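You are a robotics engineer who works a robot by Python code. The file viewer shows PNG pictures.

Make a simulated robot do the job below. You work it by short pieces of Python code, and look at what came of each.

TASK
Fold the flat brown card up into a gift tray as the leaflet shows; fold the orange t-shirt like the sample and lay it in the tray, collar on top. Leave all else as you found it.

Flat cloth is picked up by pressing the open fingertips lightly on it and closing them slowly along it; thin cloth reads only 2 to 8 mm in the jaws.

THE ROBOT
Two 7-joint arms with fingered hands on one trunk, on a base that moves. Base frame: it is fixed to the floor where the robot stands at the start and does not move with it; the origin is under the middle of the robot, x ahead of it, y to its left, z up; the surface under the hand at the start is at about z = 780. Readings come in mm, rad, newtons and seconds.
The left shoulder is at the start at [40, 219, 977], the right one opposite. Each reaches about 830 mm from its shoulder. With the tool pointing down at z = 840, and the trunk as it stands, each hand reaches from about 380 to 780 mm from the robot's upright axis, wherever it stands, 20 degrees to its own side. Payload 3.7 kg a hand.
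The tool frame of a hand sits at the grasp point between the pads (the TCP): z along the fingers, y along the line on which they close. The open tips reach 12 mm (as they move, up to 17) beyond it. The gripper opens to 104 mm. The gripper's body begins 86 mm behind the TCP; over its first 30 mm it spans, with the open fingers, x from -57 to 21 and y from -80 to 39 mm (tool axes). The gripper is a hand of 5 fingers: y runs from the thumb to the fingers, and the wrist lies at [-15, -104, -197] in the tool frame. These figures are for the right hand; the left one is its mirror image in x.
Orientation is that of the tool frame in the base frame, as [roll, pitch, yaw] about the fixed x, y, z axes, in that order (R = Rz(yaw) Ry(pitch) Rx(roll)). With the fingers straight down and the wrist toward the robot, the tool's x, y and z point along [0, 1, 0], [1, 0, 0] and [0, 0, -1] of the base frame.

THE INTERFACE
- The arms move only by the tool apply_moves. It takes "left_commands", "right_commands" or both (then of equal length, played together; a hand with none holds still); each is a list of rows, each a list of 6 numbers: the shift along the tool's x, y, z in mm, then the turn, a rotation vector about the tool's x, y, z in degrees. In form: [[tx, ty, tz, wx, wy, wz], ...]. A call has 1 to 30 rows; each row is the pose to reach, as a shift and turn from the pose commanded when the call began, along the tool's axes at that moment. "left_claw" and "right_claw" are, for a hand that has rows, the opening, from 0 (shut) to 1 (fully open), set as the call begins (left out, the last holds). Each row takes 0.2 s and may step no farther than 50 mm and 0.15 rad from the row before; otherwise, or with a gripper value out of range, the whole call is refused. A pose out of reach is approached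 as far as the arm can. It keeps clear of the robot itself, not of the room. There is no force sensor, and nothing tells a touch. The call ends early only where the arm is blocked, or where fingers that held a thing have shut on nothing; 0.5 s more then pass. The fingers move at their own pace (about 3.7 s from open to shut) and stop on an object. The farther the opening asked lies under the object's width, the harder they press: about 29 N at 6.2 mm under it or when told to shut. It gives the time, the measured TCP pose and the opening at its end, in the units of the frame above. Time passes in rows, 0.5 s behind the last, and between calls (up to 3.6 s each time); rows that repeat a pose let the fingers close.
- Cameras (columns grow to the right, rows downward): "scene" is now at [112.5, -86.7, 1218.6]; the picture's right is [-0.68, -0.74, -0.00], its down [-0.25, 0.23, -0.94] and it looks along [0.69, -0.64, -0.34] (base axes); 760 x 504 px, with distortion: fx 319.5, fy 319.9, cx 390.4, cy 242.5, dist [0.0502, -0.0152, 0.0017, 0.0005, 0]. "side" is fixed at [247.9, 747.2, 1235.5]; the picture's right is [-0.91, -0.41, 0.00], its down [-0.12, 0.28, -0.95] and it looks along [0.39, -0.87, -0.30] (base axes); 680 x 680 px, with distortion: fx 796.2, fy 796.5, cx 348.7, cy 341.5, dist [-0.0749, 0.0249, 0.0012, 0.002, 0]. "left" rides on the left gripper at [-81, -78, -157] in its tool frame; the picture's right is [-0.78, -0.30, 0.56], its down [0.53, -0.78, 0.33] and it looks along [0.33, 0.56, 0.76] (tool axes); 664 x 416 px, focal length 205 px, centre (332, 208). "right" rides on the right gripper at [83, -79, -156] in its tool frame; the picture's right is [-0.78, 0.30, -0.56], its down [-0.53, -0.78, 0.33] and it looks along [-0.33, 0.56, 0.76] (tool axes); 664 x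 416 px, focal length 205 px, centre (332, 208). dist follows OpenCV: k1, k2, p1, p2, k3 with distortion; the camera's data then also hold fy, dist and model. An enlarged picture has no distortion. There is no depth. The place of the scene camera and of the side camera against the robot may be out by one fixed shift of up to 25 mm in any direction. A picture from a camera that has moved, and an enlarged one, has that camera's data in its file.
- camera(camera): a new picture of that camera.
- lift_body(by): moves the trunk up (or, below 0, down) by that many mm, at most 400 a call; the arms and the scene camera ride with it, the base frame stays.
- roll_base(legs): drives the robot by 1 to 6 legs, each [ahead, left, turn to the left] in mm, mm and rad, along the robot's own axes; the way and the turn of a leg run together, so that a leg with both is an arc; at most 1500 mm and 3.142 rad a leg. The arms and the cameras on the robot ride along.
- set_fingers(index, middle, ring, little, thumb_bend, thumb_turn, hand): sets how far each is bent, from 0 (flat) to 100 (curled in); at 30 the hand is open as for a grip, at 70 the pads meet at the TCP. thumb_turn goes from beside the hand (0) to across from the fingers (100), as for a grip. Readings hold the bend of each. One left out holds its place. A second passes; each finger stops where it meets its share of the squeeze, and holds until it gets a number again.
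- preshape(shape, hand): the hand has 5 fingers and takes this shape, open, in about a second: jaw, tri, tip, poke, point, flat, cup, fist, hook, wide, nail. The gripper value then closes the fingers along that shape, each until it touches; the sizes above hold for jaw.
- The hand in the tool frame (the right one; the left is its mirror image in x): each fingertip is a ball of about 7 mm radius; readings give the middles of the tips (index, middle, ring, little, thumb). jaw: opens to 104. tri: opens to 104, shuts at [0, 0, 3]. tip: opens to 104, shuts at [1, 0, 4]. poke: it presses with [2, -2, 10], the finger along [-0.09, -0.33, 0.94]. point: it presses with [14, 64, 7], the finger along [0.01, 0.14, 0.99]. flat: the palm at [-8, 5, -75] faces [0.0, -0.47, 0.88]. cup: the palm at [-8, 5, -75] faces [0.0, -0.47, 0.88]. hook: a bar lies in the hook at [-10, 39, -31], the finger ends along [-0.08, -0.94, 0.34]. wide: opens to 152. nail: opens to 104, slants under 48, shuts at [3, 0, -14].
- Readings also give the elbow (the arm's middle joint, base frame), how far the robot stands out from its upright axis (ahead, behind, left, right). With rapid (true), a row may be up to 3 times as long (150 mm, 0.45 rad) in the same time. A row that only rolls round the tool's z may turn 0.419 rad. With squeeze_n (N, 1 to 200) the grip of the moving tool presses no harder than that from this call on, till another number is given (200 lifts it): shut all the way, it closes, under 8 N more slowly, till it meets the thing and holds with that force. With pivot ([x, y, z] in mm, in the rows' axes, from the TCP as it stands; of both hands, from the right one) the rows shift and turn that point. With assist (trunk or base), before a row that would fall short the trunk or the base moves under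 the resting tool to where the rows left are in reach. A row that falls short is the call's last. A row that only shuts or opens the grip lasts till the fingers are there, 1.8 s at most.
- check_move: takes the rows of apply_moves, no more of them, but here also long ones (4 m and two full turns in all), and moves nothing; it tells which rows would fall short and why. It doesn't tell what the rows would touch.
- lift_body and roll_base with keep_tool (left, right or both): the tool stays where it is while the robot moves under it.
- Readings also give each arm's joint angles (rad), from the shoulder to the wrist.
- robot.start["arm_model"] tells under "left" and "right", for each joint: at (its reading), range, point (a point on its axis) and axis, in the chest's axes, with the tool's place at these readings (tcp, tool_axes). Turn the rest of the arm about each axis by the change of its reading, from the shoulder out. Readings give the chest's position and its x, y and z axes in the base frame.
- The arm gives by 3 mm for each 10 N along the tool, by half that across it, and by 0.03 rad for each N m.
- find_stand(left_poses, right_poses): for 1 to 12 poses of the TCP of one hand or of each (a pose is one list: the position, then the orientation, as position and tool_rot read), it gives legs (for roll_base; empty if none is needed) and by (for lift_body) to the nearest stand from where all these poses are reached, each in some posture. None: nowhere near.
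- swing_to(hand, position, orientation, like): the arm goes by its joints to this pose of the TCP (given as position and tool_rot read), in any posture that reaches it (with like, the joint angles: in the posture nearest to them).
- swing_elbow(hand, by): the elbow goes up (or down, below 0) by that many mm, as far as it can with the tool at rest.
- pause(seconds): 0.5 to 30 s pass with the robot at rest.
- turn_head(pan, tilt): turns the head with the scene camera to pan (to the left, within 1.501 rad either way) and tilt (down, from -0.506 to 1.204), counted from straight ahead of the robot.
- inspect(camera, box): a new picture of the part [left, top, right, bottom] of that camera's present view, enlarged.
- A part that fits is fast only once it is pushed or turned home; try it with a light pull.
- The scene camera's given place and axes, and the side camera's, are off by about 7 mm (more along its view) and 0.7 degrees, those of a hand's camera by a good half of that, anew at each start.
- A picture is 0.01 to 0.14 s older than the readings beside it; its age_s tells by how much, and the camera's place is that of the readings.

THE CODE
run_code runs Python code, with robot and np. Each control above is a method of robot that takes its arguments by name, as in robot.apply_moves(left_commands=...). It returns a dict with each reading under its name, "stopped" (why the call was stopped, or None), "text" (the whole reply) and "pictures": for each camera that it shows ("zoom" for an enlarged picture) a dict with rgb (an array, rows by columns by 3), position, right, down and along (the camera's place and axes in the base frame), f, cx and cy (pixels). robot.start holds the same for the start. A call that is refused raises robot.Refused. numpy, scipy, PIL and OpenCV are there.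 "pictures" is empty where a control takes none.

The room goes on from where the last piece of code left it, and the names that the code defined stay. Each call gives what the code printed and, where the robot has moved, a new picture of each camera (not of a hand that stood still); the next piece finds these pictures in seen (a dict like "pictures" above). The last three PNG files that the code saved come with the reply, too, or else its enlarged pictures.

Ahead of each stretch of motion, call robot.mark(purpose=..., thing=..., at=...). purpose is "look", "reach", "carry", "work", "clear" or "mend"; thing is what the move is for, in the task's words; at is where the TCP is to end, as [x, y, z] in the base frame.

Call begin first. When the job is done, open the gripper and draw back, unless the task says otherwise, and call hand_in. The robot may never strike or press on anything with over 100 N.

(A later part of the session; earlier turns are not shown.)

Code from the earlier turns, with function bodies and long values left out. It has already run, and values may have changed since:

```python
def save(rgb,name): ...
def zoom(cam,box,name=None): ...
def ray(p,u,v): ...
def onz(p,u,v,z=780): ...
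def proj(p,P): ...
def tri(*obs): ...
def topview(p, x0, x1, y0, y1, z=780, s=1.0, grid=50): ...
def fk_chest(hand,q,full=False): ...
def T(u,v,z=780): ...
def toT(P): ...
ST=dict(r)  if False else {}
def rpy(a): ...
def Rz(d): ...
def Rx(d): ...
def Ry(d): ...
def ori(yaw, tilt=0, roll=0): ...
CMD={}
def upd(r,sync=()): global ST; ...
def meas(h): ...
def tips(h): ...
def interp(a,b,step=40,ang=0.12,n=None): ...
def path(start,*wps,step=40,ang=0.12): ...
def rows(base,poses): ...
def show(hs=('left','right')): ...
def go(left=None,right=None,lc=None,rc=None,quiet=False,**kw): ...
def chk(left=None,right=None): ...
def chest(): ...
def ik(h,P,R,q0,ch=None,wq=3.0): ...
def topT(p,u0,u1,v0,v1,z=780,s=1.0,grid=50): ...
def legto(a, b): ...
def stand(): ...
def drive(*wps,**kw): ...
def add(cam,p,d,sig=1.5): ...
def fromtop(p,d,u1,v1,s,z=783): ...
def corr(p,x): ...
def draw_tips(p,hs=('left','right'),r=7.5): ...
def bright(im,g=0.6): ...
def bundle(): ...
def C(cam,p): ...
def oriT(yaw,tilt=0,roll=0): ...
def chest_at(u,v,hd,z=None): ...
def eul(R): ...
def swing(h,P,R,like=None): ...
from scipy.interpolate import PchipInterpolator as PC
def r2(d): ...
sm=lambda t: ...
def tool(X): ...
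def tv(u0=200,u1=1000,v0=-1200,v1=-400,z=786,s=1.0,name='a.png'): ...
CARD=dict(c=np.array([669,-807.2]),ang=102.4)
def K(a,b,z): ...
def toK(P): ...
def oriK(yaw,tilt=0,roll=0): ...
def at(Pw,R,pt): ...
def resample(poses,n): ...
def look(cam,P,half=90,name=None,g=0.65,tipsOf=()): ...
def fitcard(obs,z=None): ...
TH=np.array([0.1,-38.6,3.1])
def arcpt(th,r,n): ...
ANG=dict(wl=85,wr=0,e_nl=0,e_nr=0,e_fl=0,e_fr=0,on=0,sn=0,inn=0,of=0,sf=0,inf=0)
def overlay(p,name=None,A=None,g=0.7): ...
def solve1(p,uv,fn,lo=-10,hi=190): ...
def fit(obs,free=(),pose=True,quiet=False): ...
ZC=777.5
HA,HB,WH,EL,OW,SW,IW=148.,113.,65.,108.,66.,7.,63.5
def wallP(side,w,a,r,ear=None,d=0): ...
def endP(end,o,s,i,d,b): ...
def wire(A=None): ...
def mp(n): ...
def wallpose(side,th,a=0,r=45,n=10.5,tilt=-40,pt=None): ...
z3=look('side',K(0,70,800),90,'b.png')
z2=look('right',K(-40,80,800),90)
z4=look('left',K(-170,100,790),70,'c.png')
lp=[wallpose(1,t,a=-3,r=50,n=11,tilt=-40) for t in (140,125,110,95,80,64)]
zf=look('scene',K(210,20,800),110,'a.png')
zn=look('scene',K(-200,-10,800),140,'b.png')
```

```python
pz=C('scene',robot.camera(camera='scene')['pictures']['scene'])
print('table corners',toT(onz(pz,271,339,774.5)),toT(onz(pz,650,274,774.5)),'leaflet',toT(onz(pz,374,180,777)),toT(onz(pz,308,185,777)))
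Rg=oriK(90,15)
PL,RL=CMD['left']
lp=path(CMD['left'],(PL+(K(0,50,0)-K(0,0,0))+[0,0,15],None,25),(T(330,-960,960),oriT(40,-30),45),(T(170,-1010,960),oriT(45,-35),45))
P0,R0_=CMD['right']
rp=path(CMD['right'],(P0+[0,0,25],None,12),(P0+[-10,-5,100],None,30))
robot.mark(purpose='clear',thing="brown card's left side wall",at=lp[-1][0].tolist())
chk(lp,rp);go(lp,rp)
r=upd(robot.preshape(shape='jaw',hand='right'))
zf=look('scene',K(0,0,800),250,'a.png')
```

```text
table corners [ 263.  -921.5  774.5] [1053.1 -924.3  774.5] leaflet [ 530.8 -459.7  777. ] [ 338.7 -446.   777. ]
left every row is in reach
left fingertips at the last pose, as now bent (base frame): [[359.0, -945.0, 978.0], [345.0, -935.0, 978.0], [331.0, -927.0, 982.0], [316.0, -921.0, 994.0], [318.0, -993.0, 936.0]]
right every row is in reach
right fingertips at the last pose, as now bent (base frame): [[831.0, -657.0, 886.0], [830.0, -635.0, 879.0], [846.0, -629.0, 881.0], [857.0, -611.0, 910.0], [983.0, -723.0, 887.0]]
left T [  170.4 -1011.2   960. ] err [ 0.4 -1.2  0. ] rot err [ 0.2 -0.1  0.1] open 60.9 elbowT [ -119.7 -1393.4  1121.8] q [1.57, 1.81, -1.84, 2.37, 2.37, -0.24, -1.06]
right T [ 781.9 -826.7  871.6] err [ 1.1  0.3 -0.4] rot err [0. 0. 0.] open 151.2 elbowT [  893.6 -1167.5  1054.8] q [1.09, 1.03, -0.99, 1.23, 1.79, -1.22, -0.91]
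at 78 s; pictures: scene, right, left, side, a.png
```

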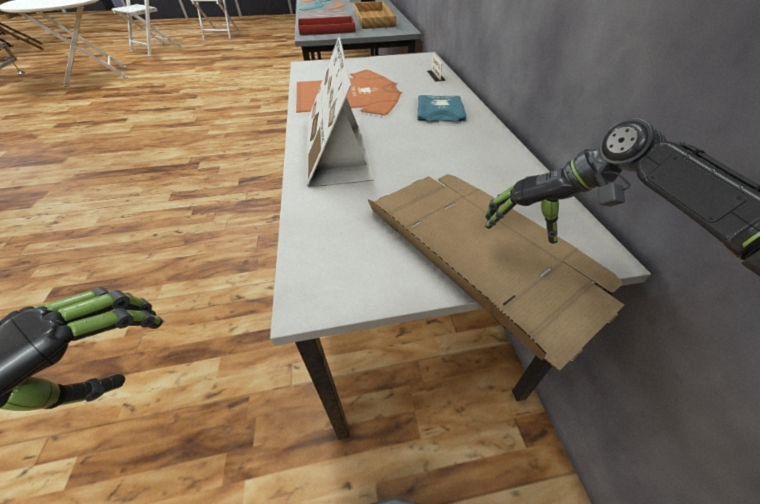

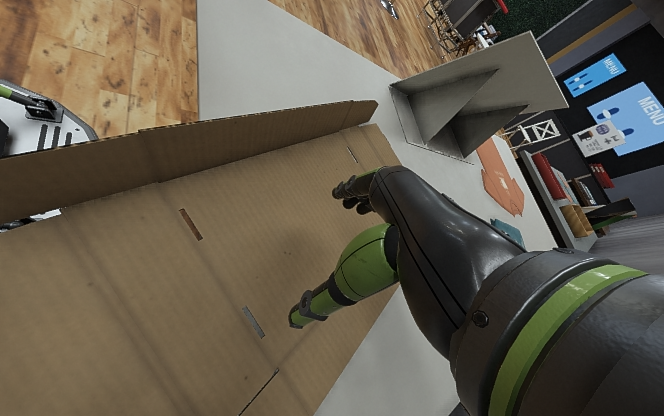

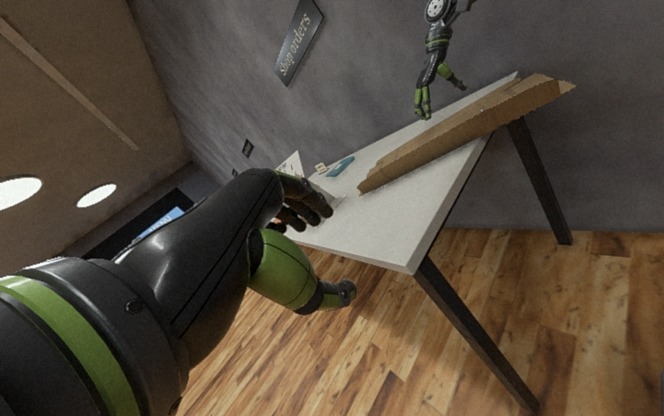

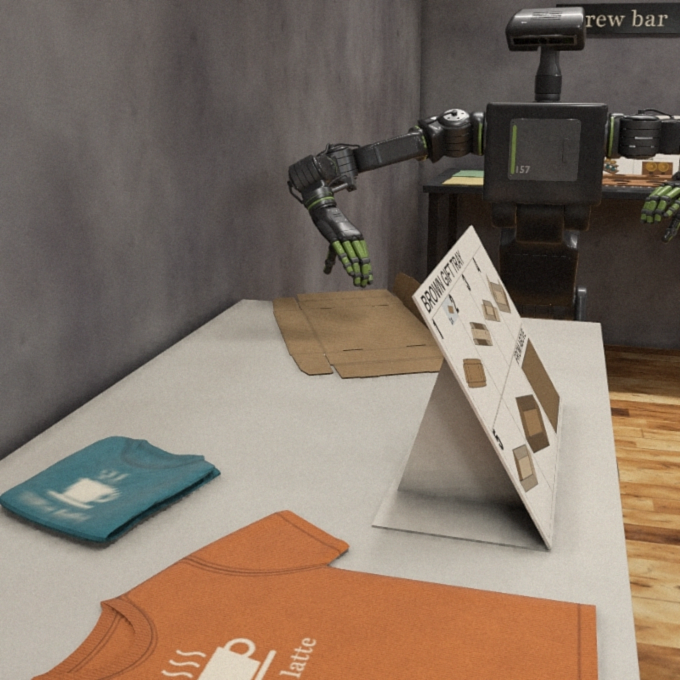

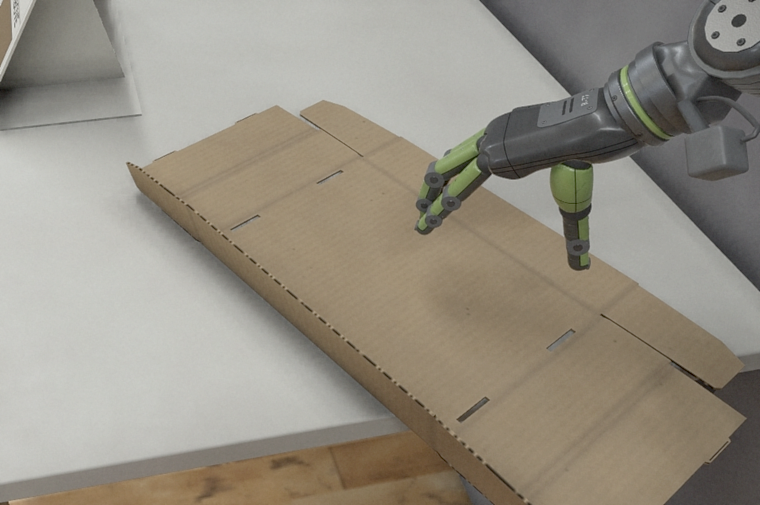

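```python
fit([(zf,'IC_fr',277,105),(zf,'BC_fr',362,156),(zf,'S_fr',330,176),(zf,'S_fl',246,221),(zf,'ET_fl',127,162),(zf,'S_nl',473,409),(zf,'S_nr',561,339),(zf,'BC_nr',602,315),(zf,'IC_nr',746,418),(zf,'WC_nr',639,282)],['wl'])
Rg=oriK(90,15);Pg=wallP(1,ANG['wl'],-30,42)+[0,0,5]
rp=path(CMD['right'],(Pg+[0,0,70]+(K(0,12,0)-K(0,0,0)),Rg,35),(Pg,None,18))
chk(right=rp)
robot.mark(purpose='reach',thing='brown card',at=Pg.tolist())
r=go(right=rp,rc=0.4);print([toK(t) for t in tips('right')])
z1=look('right',Pg,80,'a.png')
```

```text
card [ 722.6 -775.6] 116.1 {'wl': np.float64(69.7)} res [0.6 1.6 2.6 3.  0.4 1.4 1.2 2.1 0.3 1.6]
right every row is in reach
right fingertips at the last pose, as now bent (base frame): [[712.0, -782.0, 804.0], [702.0, -768.0, 803.0], [691.0, -755.0, 805.0], [677.0, -746.0, 827.0], [803.0, -711.0, 836.0]]
right T [ 620.8 -858.3  820.8] err [-0.3  0.3 -1.1] rot err [-0.1  0.2 -0. ] open 40.7 elbowT [  802.5 -1080.3  1038.1] q [1.2, 0.64, -1.22, 1.26, 1.64, -1.55, -1.45]
[array([-35.3, 153.9, 810.2]), array([-18.9, 153.8, 810.1]), array([ -2.6, 155.3, 813.5]), array([ 13. , 159.6, 824.8]), array([-29.6,  98.4, 825.5])]
at 81 s; pictures: scene, right, side, a.png
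```

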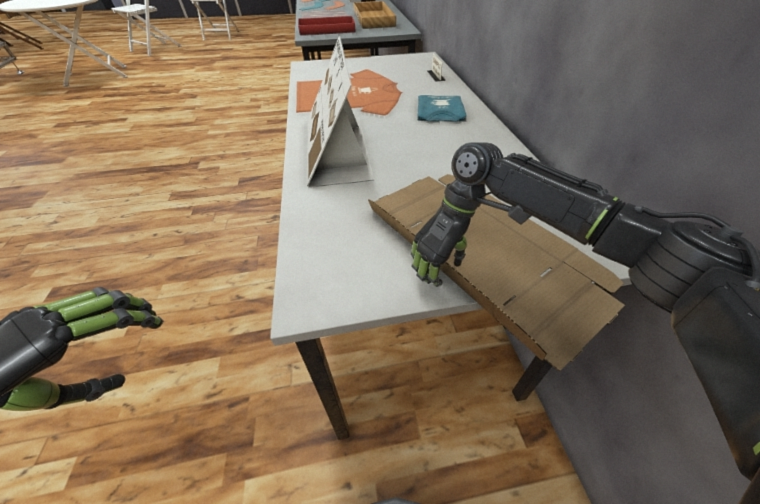

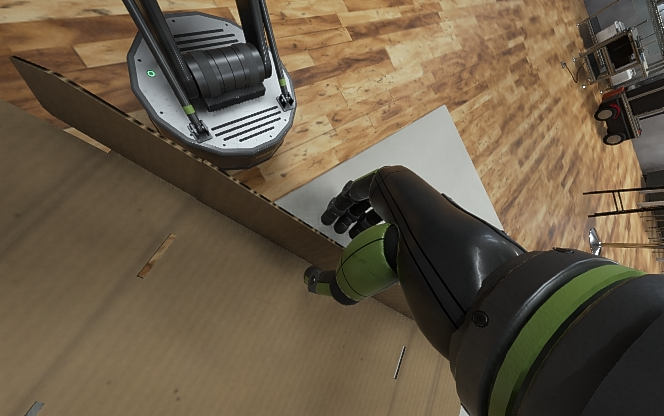

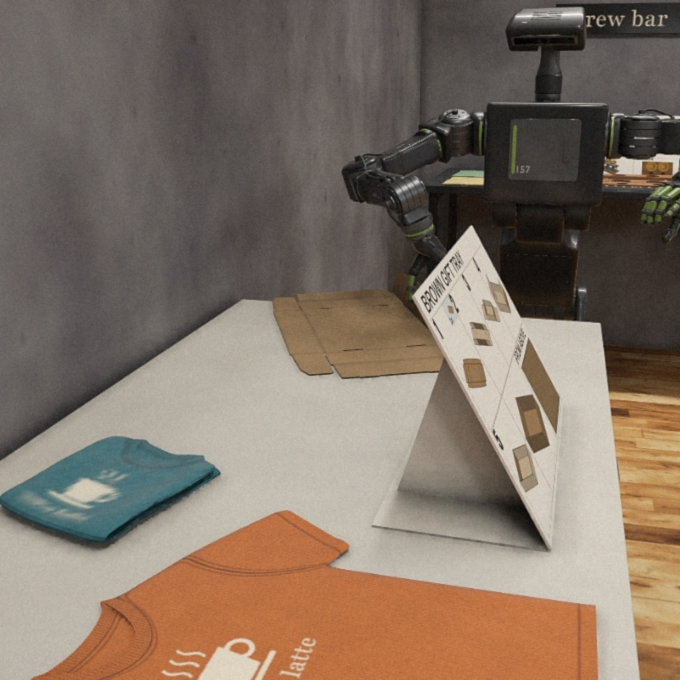

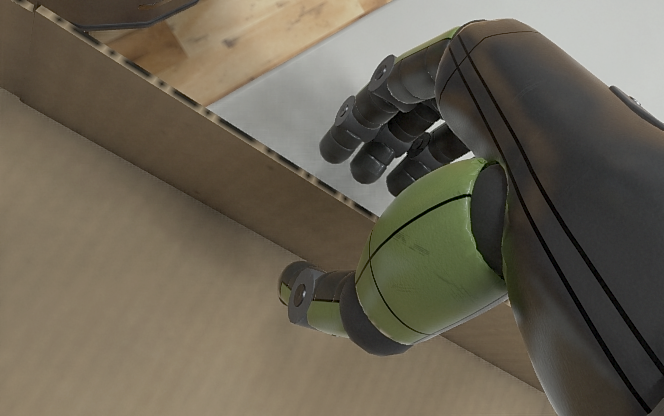

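```python
r=go(right=[CMD['right']],rc=0.0,squeeze_n=20);print(r['right_fingertips'])
def cardmove(h,keys,n,lift=0):
    P0,R0_=CMD[h];p0=toT(P0);c0=CARD['c'].copy();a0=CARD['ang'];rel=r2(-a0)@(p0[:2]-c0)
    keys=np.array([(c0[0],c0[1],a0)]+list(keys),float);cp=PC(np.linspace(0,1,len(keys)),keys)(sm(np.arange(1,n+1)/n));out=[]
    for i,(u,v,a) in enumerate(cp):
        t_=np.array([u,v])+r2(a)@rel;w=min(1,(i+1)/2,(n-1-i)/2)
        out.append((T(t_[0],t_[1],p0[2]+lift*w),Rz(a-a0)@R0_))
    return out
rp=cardmove('right',[(680,-800,93),(600,-820,60),(510,-838,26),(440,-845,0)],24,lift=3)
chk(right=rp)
if r['right_opening']<10:
    robot.mark(purpose='carry',thing='brown card',at=rp[-1][0].tolist())
    r=go(right=rp)
    CARD.update(c=np.array([440,-845.]),ang=0.)
    zf=look('scene',K(0,0,800),230);overlay(zf,'a.png')
```

```text
right T [ 620.7 -858.3  821. ] err [-0.4  0.3 -0.9] rot err [-0.   0.1 -0.1] open 1.7 elbowT [  802.5 -1080.3  1038.1] q [1.2, 0.64, -1.22, 1.26, 1.64, -1.55, -1.45]
[[5.5, 4.9, 3.5], [-11.6, 4.0, 3.8], [-27.7, 2.8, 0.0], [-43.4, 3.0, -12.0], [1.1, -8.2, 1.9]]
right every row is in reach
right fingertips at the last pose, as now bent (base frame): [[517.0, -636.0, 817.0], [534.0, -635.0, 816.0], [550.0, -632.0, 820.0], [565.0, -626.0, 832.0], [524.0, -648.0, 821.0]]
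right T [ 410.9 -717.4  820.6] err [ 0.9  0.  -1.3] rot err [-0.  0.  0.] open 0.2 elbowT [  566.6 -1025.6  1072.2] q [1.38, -0.14, -1.4, 0.42, 1.09, -1.16, 0.62]
at 89 s; pictures: scene, right, side, a.png
```

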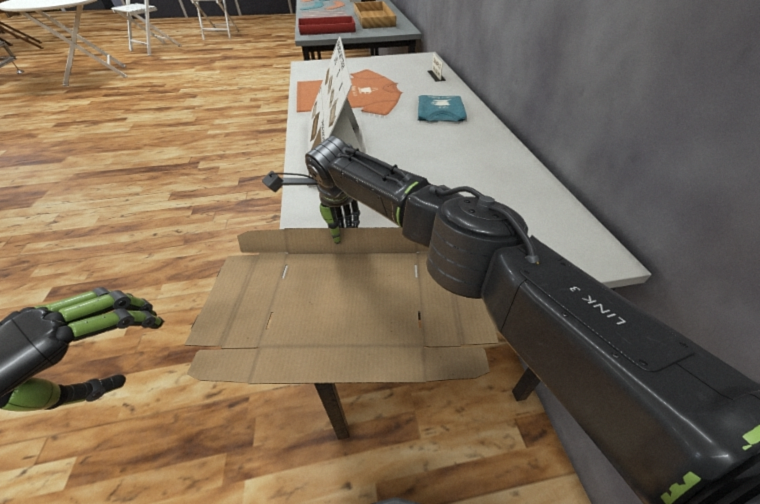

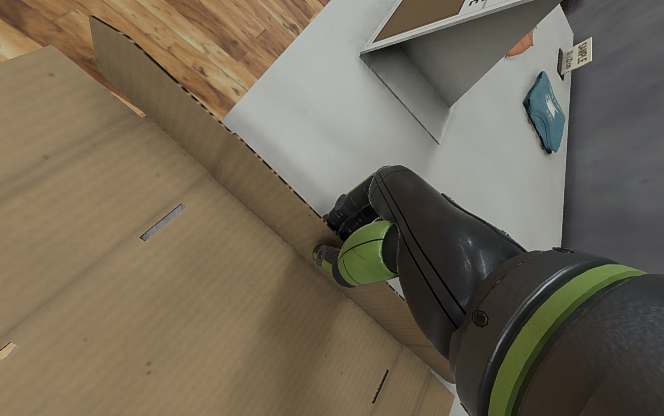

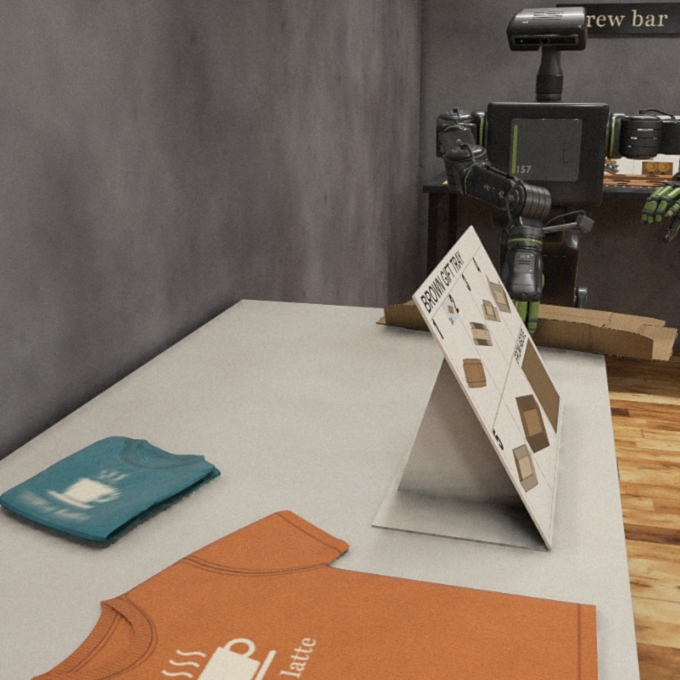

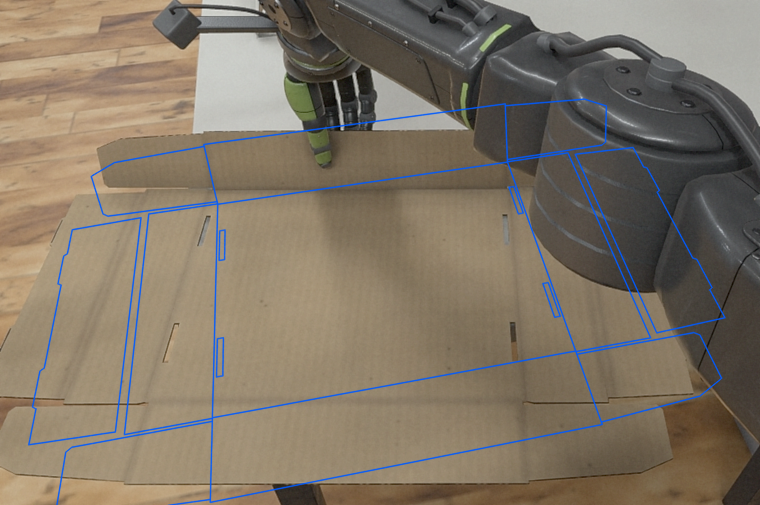

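```python
CARD['ang']=-10.
fit([(zf,'S_nl',204,231),(zf,'S_nr',171,342),(zf,'S_fl',506,229),(zf,'S_fr',513.5,341),(zf,'BC_nr',146,404),(zf,'BC_fr',525,403),(zf,'WC_fr',535,484),(zf,'WC_nr',126,484),(zf,'IC_nl',75,194),(zf,'IC_fr',694,393),(zf,'ET_nl',98,148),(zf,'WC_nl',204,131)],['wl'])
for n in['BC_nr','BC_fr','BC_nl','BC_fl','WC_nr','WC_fr','IC_fr','IC_fl']: print(n,toT(mp(n)))
```

```text
card [ 410.8 -852.5] -11.1 {'wl': np.float64(69.2)} res [1.9 2.3 1.8 0.4 2.8 1.  3.4 0.8 1.4 0.3 1.  0.3]
BC_nr [ 243.3 -936.8  777.5]
BC_fr [ 533.8 -994.   777.5]
BC_nl [ 287.7 -711.1  777.5]
BC_fl [ 578.2 -768.3  777.5]
WC_nr [ 231.2 -998.6  777.5]
WC_fr [  521.6 -1055.8   777.5]
IC_fr [  669.1 -1013.    777.5]
IC_fl [ 710.7 -802.   777.5]
at 89 s; pictures: none, as the robot has not moved
```

```python
rp=cardmove('right',[(428,-849,-5),(447,-845,2)],6,lift=0)
robot.mark(purpose='carry',thing='brown card',at=rp[-1][0].tolist())
r=go(right=rp)
CARD.update(c=np.array([447,-845.]),ang=0.)
zf=look('scene',K(0,0,800),230);overlay(zf,'a.png')
```

```text
right T [ 416.5 -712.7  821. ] err [ 0.9  0.9 -0.9] rot err [-0.   0.1 -0. ] open 0.6 elbowT [  562.5 -1025.8  1073.2] q [1.38, -0.15, -1.34, 0.34, 1.16, -1.1, 0.28]
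at 91 s; pictures: scene, right, side, a.png
```

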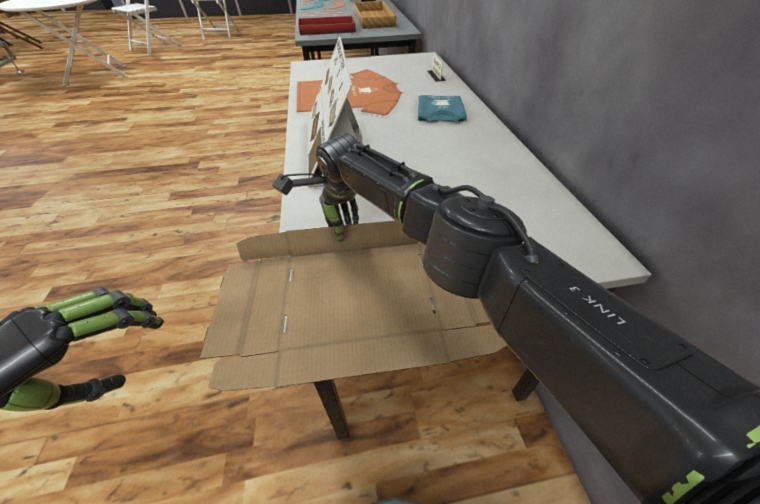

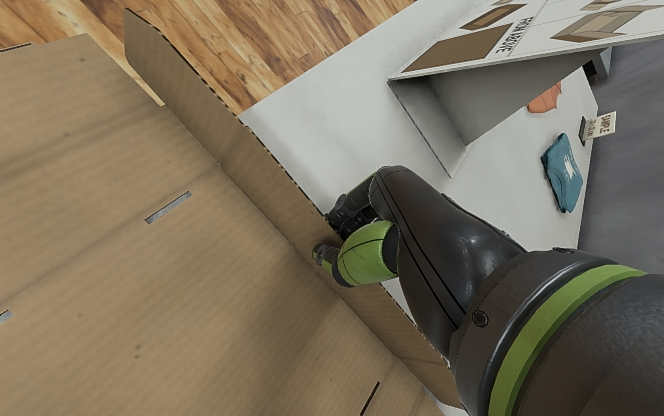

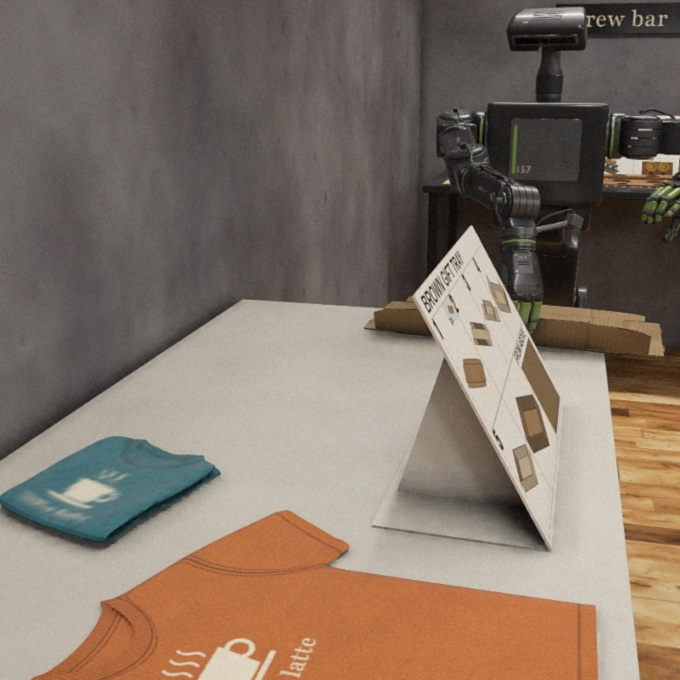

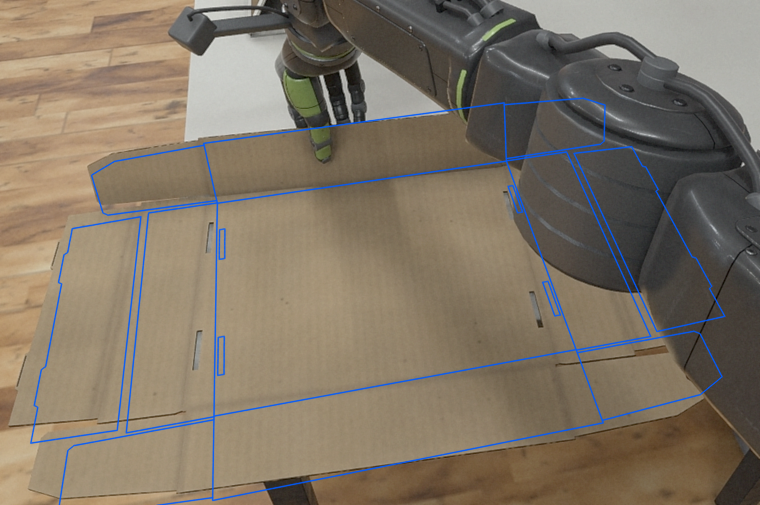

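```python
robot.mark(purpose='clear',thing='brown card',at=CMD['right'][0].tolist())
r=upd(robot.set_fingers(hand='right',index=14,middle=14,ring=14,little=5,thumb_bend=0));print(r['right_fingertips'],r['right_bend'])
zf=look('scene',K(-20,0,800),230,'a.png')
```

```text
[[5.3, 42.4, 6.7], [-11.6, 39.7, 10.8], [-26.7, 37.6, 7.4], [-45.5, 34.7, -10.6], [-14.0, -67.0, -3.1]] [41.0, 41.0, 44.0, 49.0, 28.0, 100.0]
at 92 s; pictures: scene, right, side, a.png
```

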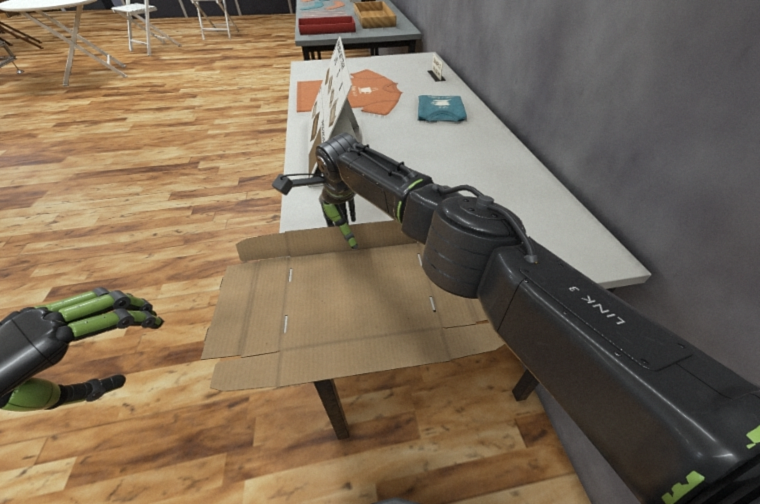

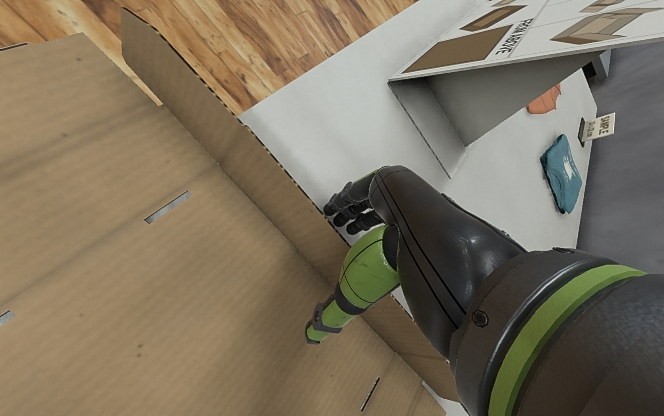

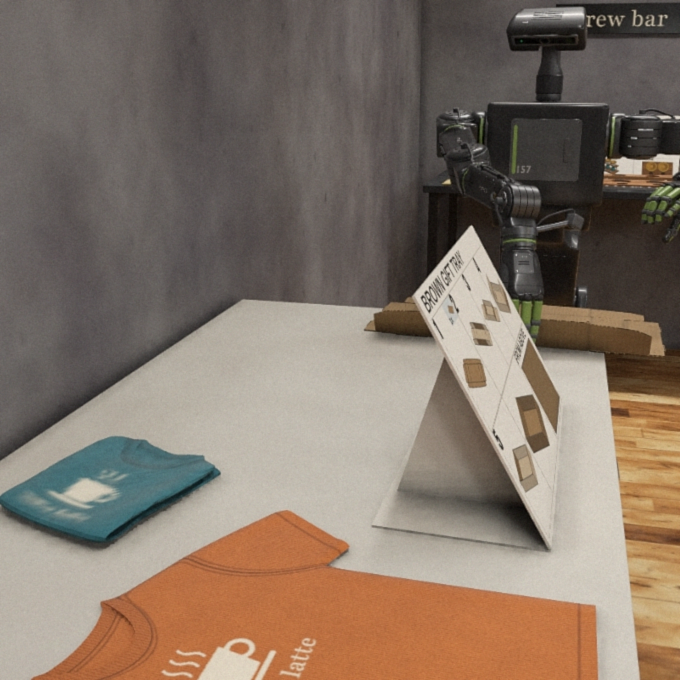

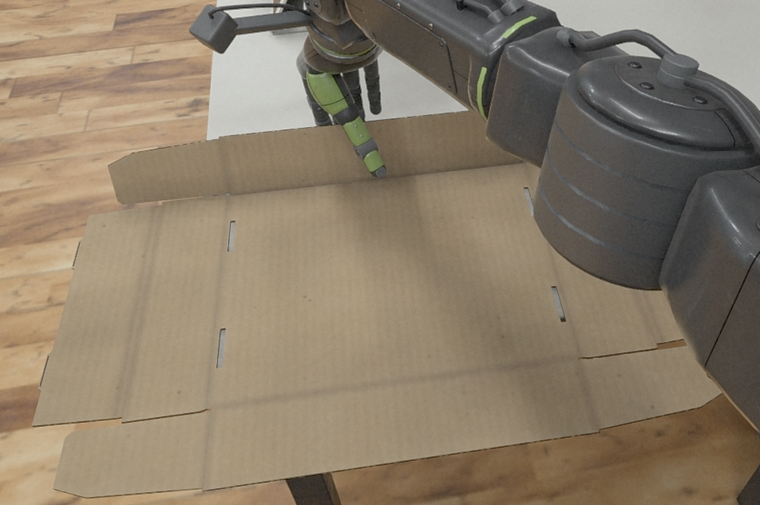

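```python
fit([(zf,'S_nl',231.5,236),(zf,'S_nr',221,348),(zf,'S_fr',558.5,304),(zf,'BC_nr',208,410),(zf,'BC_fr',580,359),(zf,'WC_fr',599,433),(zf,'WC_nr',203,490),(zf,'IC_nl',89,215),(zf,'IC_nr',32,425),(zf,'ET_nl',108,166),(zf,'WC_nl',219,137)],['wl'])
Rh=oriK(172,2);Ph,_=at(K(5,5,0),Rh,[-11,84,0]);Ph[2]=805
P0,_=CMD['right']
rp=path(CMD['right'],(P0+[0,0,62],None,22),(K(60,10,880),oriK(150,4),35),(Ph,Rh,25))
def nearwall(th,a=-10,r=48,n=10.5,tilt=-50,yaw=42):
    o,zz_=arcpt(th,r,n);return at(K(a,-(HB+o),ZC+zz_),oriK(yaw,tilt),TH)
lp=path(CMD['left'],at(K(-90,-250,800),oriK(42,-48),TH)+(35,),at(K(-25,-205,755),oriK(42,-50),TH)+(25,))
sw=[nearwall(t,tilt=-50+15*max(t,0)/135) for t in np.linspace(-8,135,14)]
chk(lp+sw,rp)
q=np.array(ST['left_joint angles'])
for P,R in lp[::3]+sw[::4]:
    q,e,pp=ik('left',P,R,q);print(np.round(q,2).tolist(),round(e,1),toT(pp[3]),toT(pp[5]))
```

```text
card [ 433.6 -843.8] -2.9 {'wl': np.float64(73.4)} res [1.5 1.9 1.4 2.4 1.3 0.5 1.  0.6 0.7 1.8 0.7]
left left hand would fall short: row 3, 4, 5, 6, 7, 8, 9, 10, 11, 12, 13, 14, 15, 16, 17, 18 (row 3: joint 3, 5 at its end (1 is at the shoulder); short by 28.0 mm and 0.035 rad; another posture of the arm reaches the last pose; with assist the robot looks for a place from which the rows are in reach)
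left fingertips at the last pose, as now bent (base frame): [[614.0, -805.0, 862.0], [601.0, -794.0, 862.0], [588.0, -784.0, 866.0], [573.0, -777.0, 877.0], [567.0, -849.0, 819.0]]
right every row is in reach
right fingertips at the last pose, as now bent (base frame): [[614.0, -774.0, 796.0], [616.0, -756.0, 792.0], [619.0, -740.0, 796.0], [622.0, -721.0, 814.0], [723.0, -756.0, 810.0]]
[1.66, 1.77, -2.05, 2.42, 2.41, -0.11, -1.18] 0.1 [ -126.3 -1378.6  1112.2] [   40.3 -1148.9  1036.9]
[1.37, 1.46, -2.2, 2.46, 1.77, 0.42, -0.8] 0.2 [ -125.7 -1287.1  1103.6] [  105.3 -1174.8   961.5]
[1.05, 1.07, -2.19, 2.34, 1.74, 0.79, -0.99] 0.1 [  -82.6 -1196.   1031.8] [  171.6 -1198.8   885.2]
[0.98, 0.83, -2.11, 2.15, 1.82, 0.86, -1.01] 0.0 [  -34.6 -1151.5   990.6] [  220.4 -1169.    846.4]
[1.02, 0.69, -2.03, 1.98, 1.91, 0.8, -0.95] 0.0 [   -0.5 -1120.    984.9] [  254.  -1114.    838.8]
[1.17, 0.71, -2.05, 2.12, 2.18, 0.78, -1.11] 0.1 [   -5.2 -1105.4  1017.6] [  258.6 -1109.2   889. ]
[1.35, 0.67, -2.07, 2.13, 2.44, 0.72, -1.17] 0.0 [    2.6 -1084.1  1058.5] [  266.6 -1077.5   930.6]
[1.45, 0.61, -2.09, 2.02, 2.61, 0.61, -1.17] 0.0 [   19.6 -1066.7  1084.8] [  276.2 -1034.6   945.9]
at 92 s; pictures: scene, side
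```

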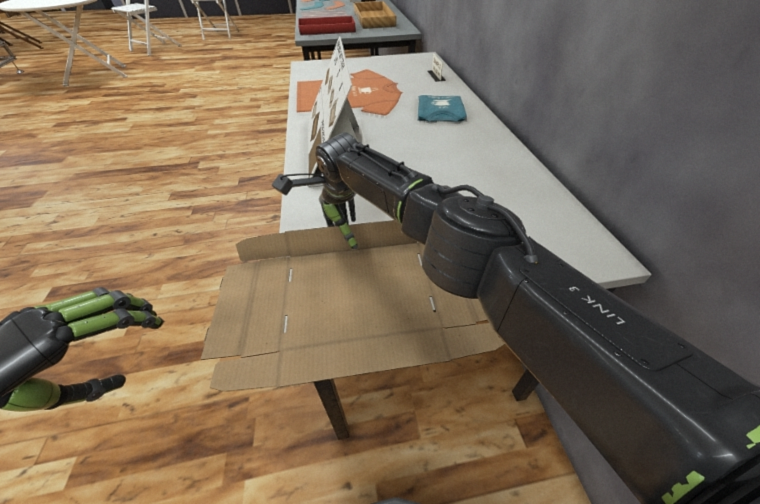

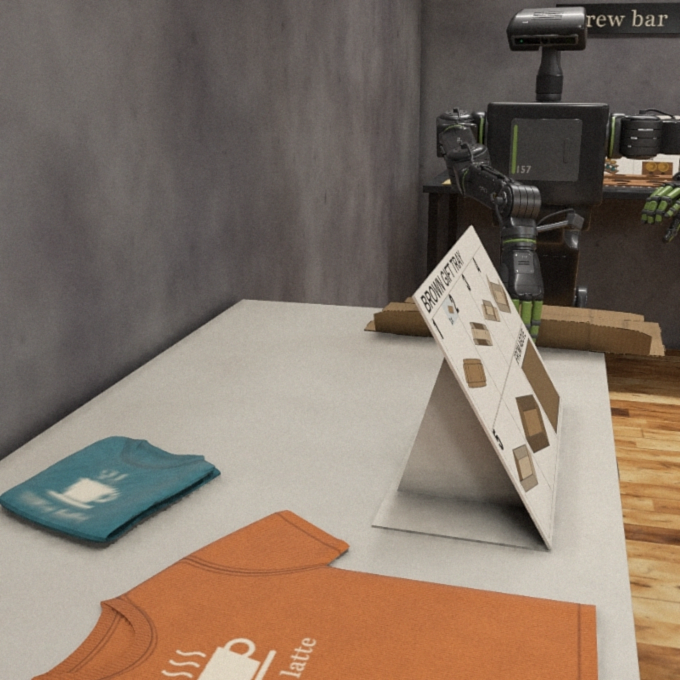

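```python
def swingpath(h,q1,n=6):
    c,Rc=chest();q0=np.array(ST[h+'_joint angles'])
    for t in np.linspace(0,1,n):
        p,r_,pts_,_=fk_chest(h,q0+(np.array(q1)-q0)*t,True);P=c+Rc@p;R=Rc@r_
        tp=P+np.array(ST[h+'_fingertips'])@R.T
        print('  tcp',toT(P),'thumb',toT(tp[4]),'index',toT(tp[0]),'elbow',toT(c+Rc@pts_[3]))
Pp,Rp=at(K(-40,-220,765),oriK(42,-50),TH)
q1,e,_=ik('left',Pp,Rp,np.array([0.8,0.8,-1.7,2.1,1.5,0.7,-0.7]));print(q1.round(2).tolist(),e);swingpath('left',q1)
```

```text
[0.72, 0.89, -1.81, 2.15, 1.76, 0.69, -1.06] 0.07909318556306597
  tcp [  167.3 -1011.4   959.8] thumb [  146.1 -1032.6   935.3] index [ 195.7 -992.   978.3] elbow [ -124.3 -1391.8  1120.6]
  tcp [ 191.4 -991.3  913.3] thumb [  168.3 -1011.7   890. ] index [ 221.3 -972.8  930.3] elbow [ -129.8 -1334.5  1120.1]
  tcp [ 230.  -983.9  869.2] thumb [  205.8 -1002.7   845.5] index [ 260.8 -967.1  886.4] elbow [ -124.4 -1280.7  1100.6]
  tcp [ 280.9 -991.3  831.7] thumb [  257.  -1008.1   806.3] index [ 311.6 -976.4  850.8] elbow [ -108.4 -1236.6  1064.4]
  tcp [  339.6 -1013.4   806. ] thumb [  317.8 -1028.5   777.8] index [  368.6 -1000.1   828.4] elbow [  -82.2 -1207.6  1016. ]
  tcp [  399.8 -1047.4   796.5] thumb [  382.3 -1061.8   765.2] index [  425.4 -1034.8   823.2] elbow [  -46.8 -1196.9   961.3]
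at 92 s; pictures: none, as the robot has not moved
```

```python
Pp,Rp=at(K(-130,-255,825),oriK(42,-50),TH)
q1,e,_=ik('left',Pp,Rp,np.array([0.8,0.9,-1.8,2.3,1.6,0.7,-0.8]));print(q1.round(2).tolist(),e);swingpath('left',q1)
robot.mark(purpose='reach',thing="brown card's near side wall",at=at(K(-25,-205,755),oriK(42,-50),TH)[0].tolist())
swing('left',Pp,Rp,q1)
lp=path(CMD['left'],at(K(-60,-225,770),oriK(42,-50),TH)+(25,),at(K(-25,-205,755),oriK(42,-50),TH)+(15,))
chk(lp+sw)
```

```text
[0.8, 1.32, -1.87, 2.38, 1.47, 0.62, -0.76] 0.03356706228278914
  tcp [  167.3 -1011.4   959.8] thumb [  146.1 -1032.6   935.3] index [ 195.7 -992.   978.3] elbow [ -124.3 -1391.8  1120.6]
  tcp [  180.  -1006.1   919.6] thumb [  157.7 -1027.4   896.3] index [ 209.2 -986.5  936.6] elbow [ -128.6 -1361.3  1124.3]
  tcp [  202.1 -1009.6   887.6] thumb [  179.1 -1029.9   864. ] index [ 231.9 -991.   904.7] elbow [ -129.8 -1331.5  1118.6]
  tcp [  233.  -1022.7   865.1] thumb [  210.3 -1041.2   839.8] index [  262.7 -1005.9   884. ] elbow [ -127.8 -1304.7  1104. ]
  tcp [  269.9 -1045.7   854.1] thumb [  248.8 -1062.1   826. ] index [  298.4 -1031.    876.3] elbow [ -122.7 -1283.2  1081.7]
  tcp [  308.2 -1077.7   856.5] thumb [  290.6 -1092.1   825.2] index [  333.7 -1065.1   883.2] elbow [ -114.5 -1268.9  1053.2]
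None
left T [  307.4 -1077.9   856.3] err [0. 0. 0.] rot err [0. 0. 0.] open 60.9 elbowT [ -111.5 -1272.   1057. ] q [0.79, 1.33, -1.87, 2.38, 1.45, 0.62, -0.75]
left every row is in reach
left fingertips at the last pose, as now bent (base frame): [[615.0, -805.0, 862.0], [603.0, -794.0, 862.0], [590.0, -784.0, 866.0], [575.0, -777.0, 877.0], [568.0, -848.0, 819.0]]
at 94 s; pictures: scene, right, left, side
```

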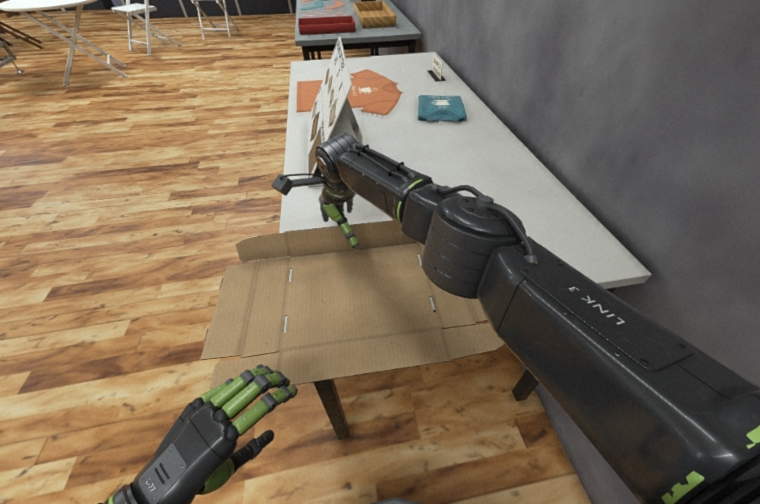

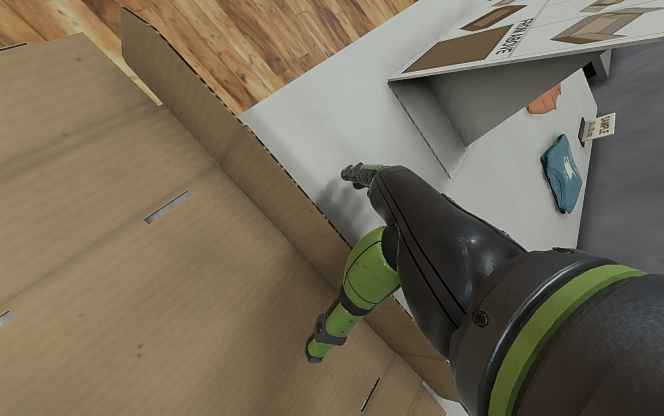

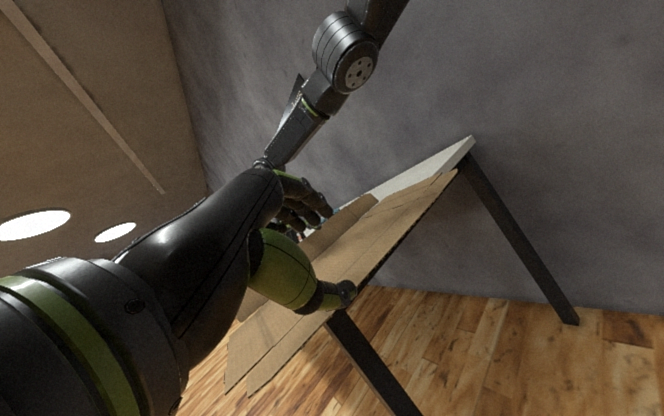

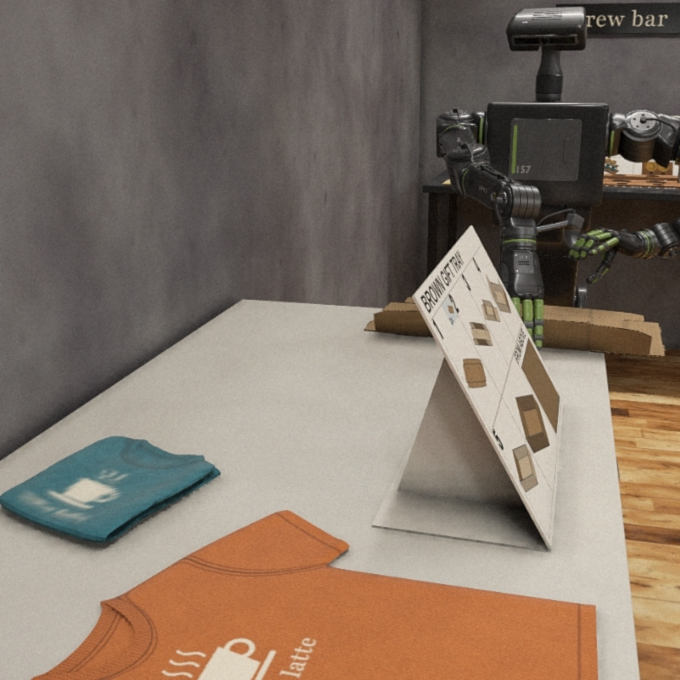

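```python
print(ST['right_fingertips'])
ft=np.array(ST['right_fingertips']);pad=ft[:3].mean(0)
Rh=oriK(172,2);Ph,_=at(K(5,5,790),Rh,pad)
print([toK(Ph+Rh@t) for t in ft])
P0,_=CMD['right']
rp=path(CMD['right'],(P0+[0,0,70],None,24),(K(60,20,885),oriK(150,4),35),(Ph+[0,0,22],Rh,25),(Ph+[0,0,3],None,10),(Ph+[0,0,-7],None,5))
lp=[CMD['left']]*8+lp
chk(right=rp)
robot.mark(purpose='reach',thing="brown card's floor and near side wall",at=rp[-1][0].tolist())
r=go(lp,rp);print(r['right_fingertips'],[toK(t) for t in tips('right')],toK(tips('left')[4]))
zf=look('scene',K(-20,0,800),230,tipsOf=['left','right'],name='a.png')
```

```text
[[8.6, 80.6, -9.2], [-11.6, 86.6, -3.8], [-30.3, 80.7, -10.1], [-48.3, 62.0, -22.2], [-15.1, -75.4, -9.4]]
[array([  4.2, -14.8, 791.6]), array([  1.3,   6. , 786. ]), array([  9.5,  23.8, 792.5]), array([ 30.1,  39. , 805.2]), array([161.9, -13. , 797.2])]
right every row is in reach
right fingertips at the last pose, as now bent (base frame): [[573.0, -775.0, 783.0], [569.0, -755.0, 778.0], [574.0, -736.0, 785.0], [593.0, -718.0, 797.0], [730.0, -755.0, 789.0]]
left T [  416.7 -1033.7   787. ] err [ 1.1 -0.4  0.4] rot err [ 0.1 -0.3  0.3] open 60.9 elbowT [  -29.6 -1189.4   953. ] q [0.71, 0.83, -1.78, 2.08, 1.76, 0.66, -1.04]
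right T [ 519.6 -864.   784.2] err [1.6 1.7 6. ] rot err [-2.  -0.7  0.2] open 143.0 elbowT [  808.8 -1098.7  1006. ] q [1.06, 0.66, -1.25, 1.46, 1.6, -1.01, -0.76]
[[8.6, 80.6, -9.2], [-10.2, 88.9, -5.9], [-30.3, 80.7, -10.1], [-48.6, 64.5, -22.9], [-15.4, -76.3, -9.9]] [array([  5.9, -12.9, 793.3]), array([  0.4,   6.9, 790.3]), array([ 11.4,  25.6, 794.7]), array([ 30. ,  41.3, 807.7]), array([164.7, -11.5, 794.2])] [ -24.1 -205.6  755.7]
at 99 s; pictures: scene, right, left, side, a.png
```

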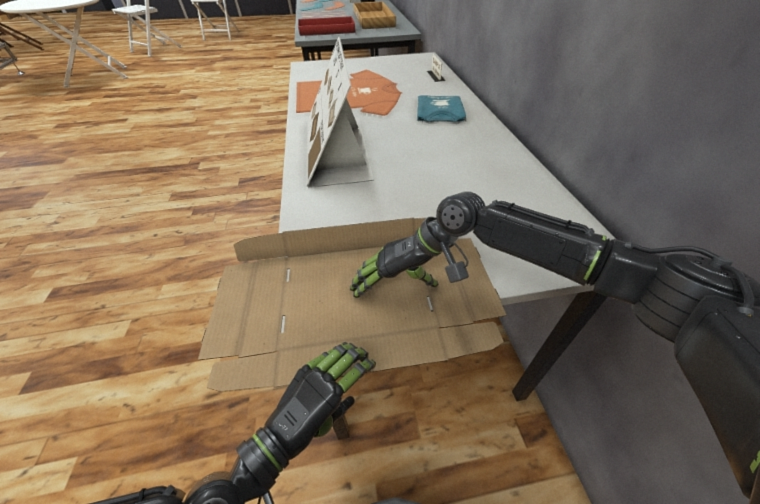

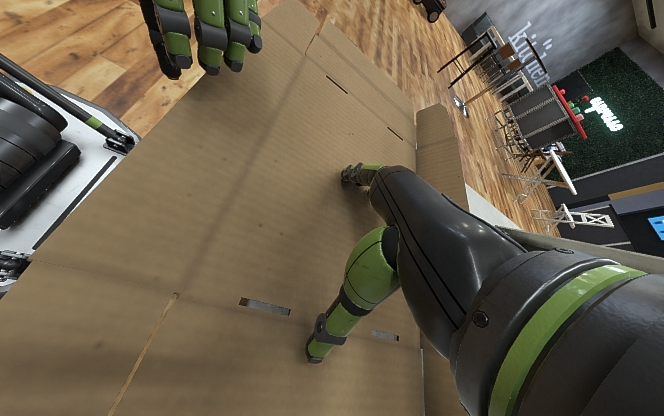

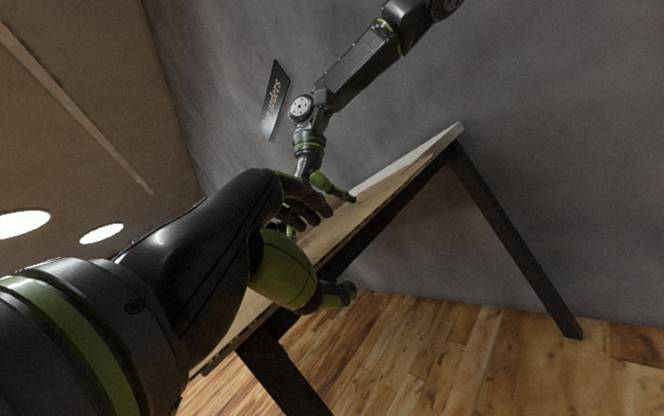

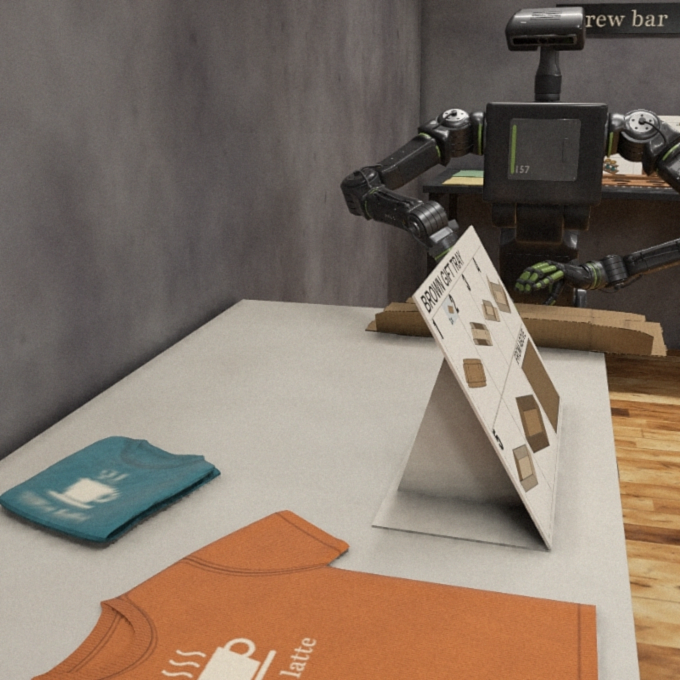

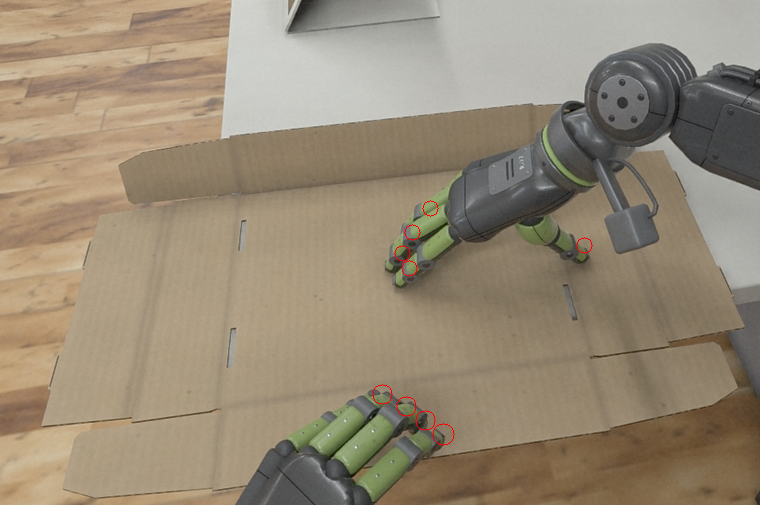

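```python
fit([(zf,'S_nl',242.5,235),(zf,'S_nr',231.5,347),(zf,'S_fr',570,302),(zf,'BC_nr',218,409),(zf,'BC_fr',591,357),(zf,'WC_fr',610,430),(zf,'WC_nr',213,490),(zf,'IC_nl',99,214),(zf,'IC_nr',42,424),(zf,'IC_fr',744,327),(zf,'IC_fl',665,150),(zf,'ET_nl',118,165),(zf,'WC_nl',230,136),(zf,'WC_fl',532,103)],['wl'])
sw=[nearwall(t,a=-5,r=48+3*max(t,0)/140,tilt=-50+12*max(t,0)/140) for t in np.linspace(0,142,14)]
lp=path(CMD['left'],nearwall(-9,a=-5)+(22,))+sw
P,R=CMD['right'];rp=[(P-[0,0,3],R)]
robot.mark(purpose='work',thing="brown card's near side wall",at=lp[-1][0].tolist())
r=go(lp,rp);print(toK(tips('left')[4]),r['left_fingertips'][4],r['right_fingertips'])
ANG['wr']=130
zf=look('scene',K(-20,0,800),230);overlay(zf,'a.png');overlay(C('right',seen['right']) if False else C('right',robot.camera(camera='right')['pictures']['right']),'b.png')
```

```text
card [ 430.5 -842.6] -2.7 {'wl': np.float64(71.9)} res [1.3 1.9 1.6 2.6 1.1 0.6 0.4 0.4 1.1 0.3 2.4 1.8 1.2 1.2]
left T [ 446.4 -906.4  845.2] err [ 2.5 -3.   1.9] rot err [ 0.4 -0.5  0. ] open 57.5 elbowT [   10.2 -1089.9  1037.1] q [1.24, 0.67, -1.83, 1.96, 2.69, 0.47, -1.41]
right T [ 519.2 -862.5  780.5] err [1.1 3.2 5.3] rot err [-1.9 -0.5  0.8] open 147.8 elbowT [  808.  -1098.5  1004. ] q [1.06, 0.66, -1.25, 1.45, 1.6, -1.0, -0.76]
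[  0.7 -79.8 822. ] [-0.2, -33.8, 3.4] [[12.8, 84.7, -12.2], [-15.4, 93.8, -9.7], [-31.0, 81.6, -10.7], [-49.4, 65.0, -23.4], [-33.8, -71.1, -13.2]]
at 102 s; pictures: scene, right, left, side, a.png, b.png
```

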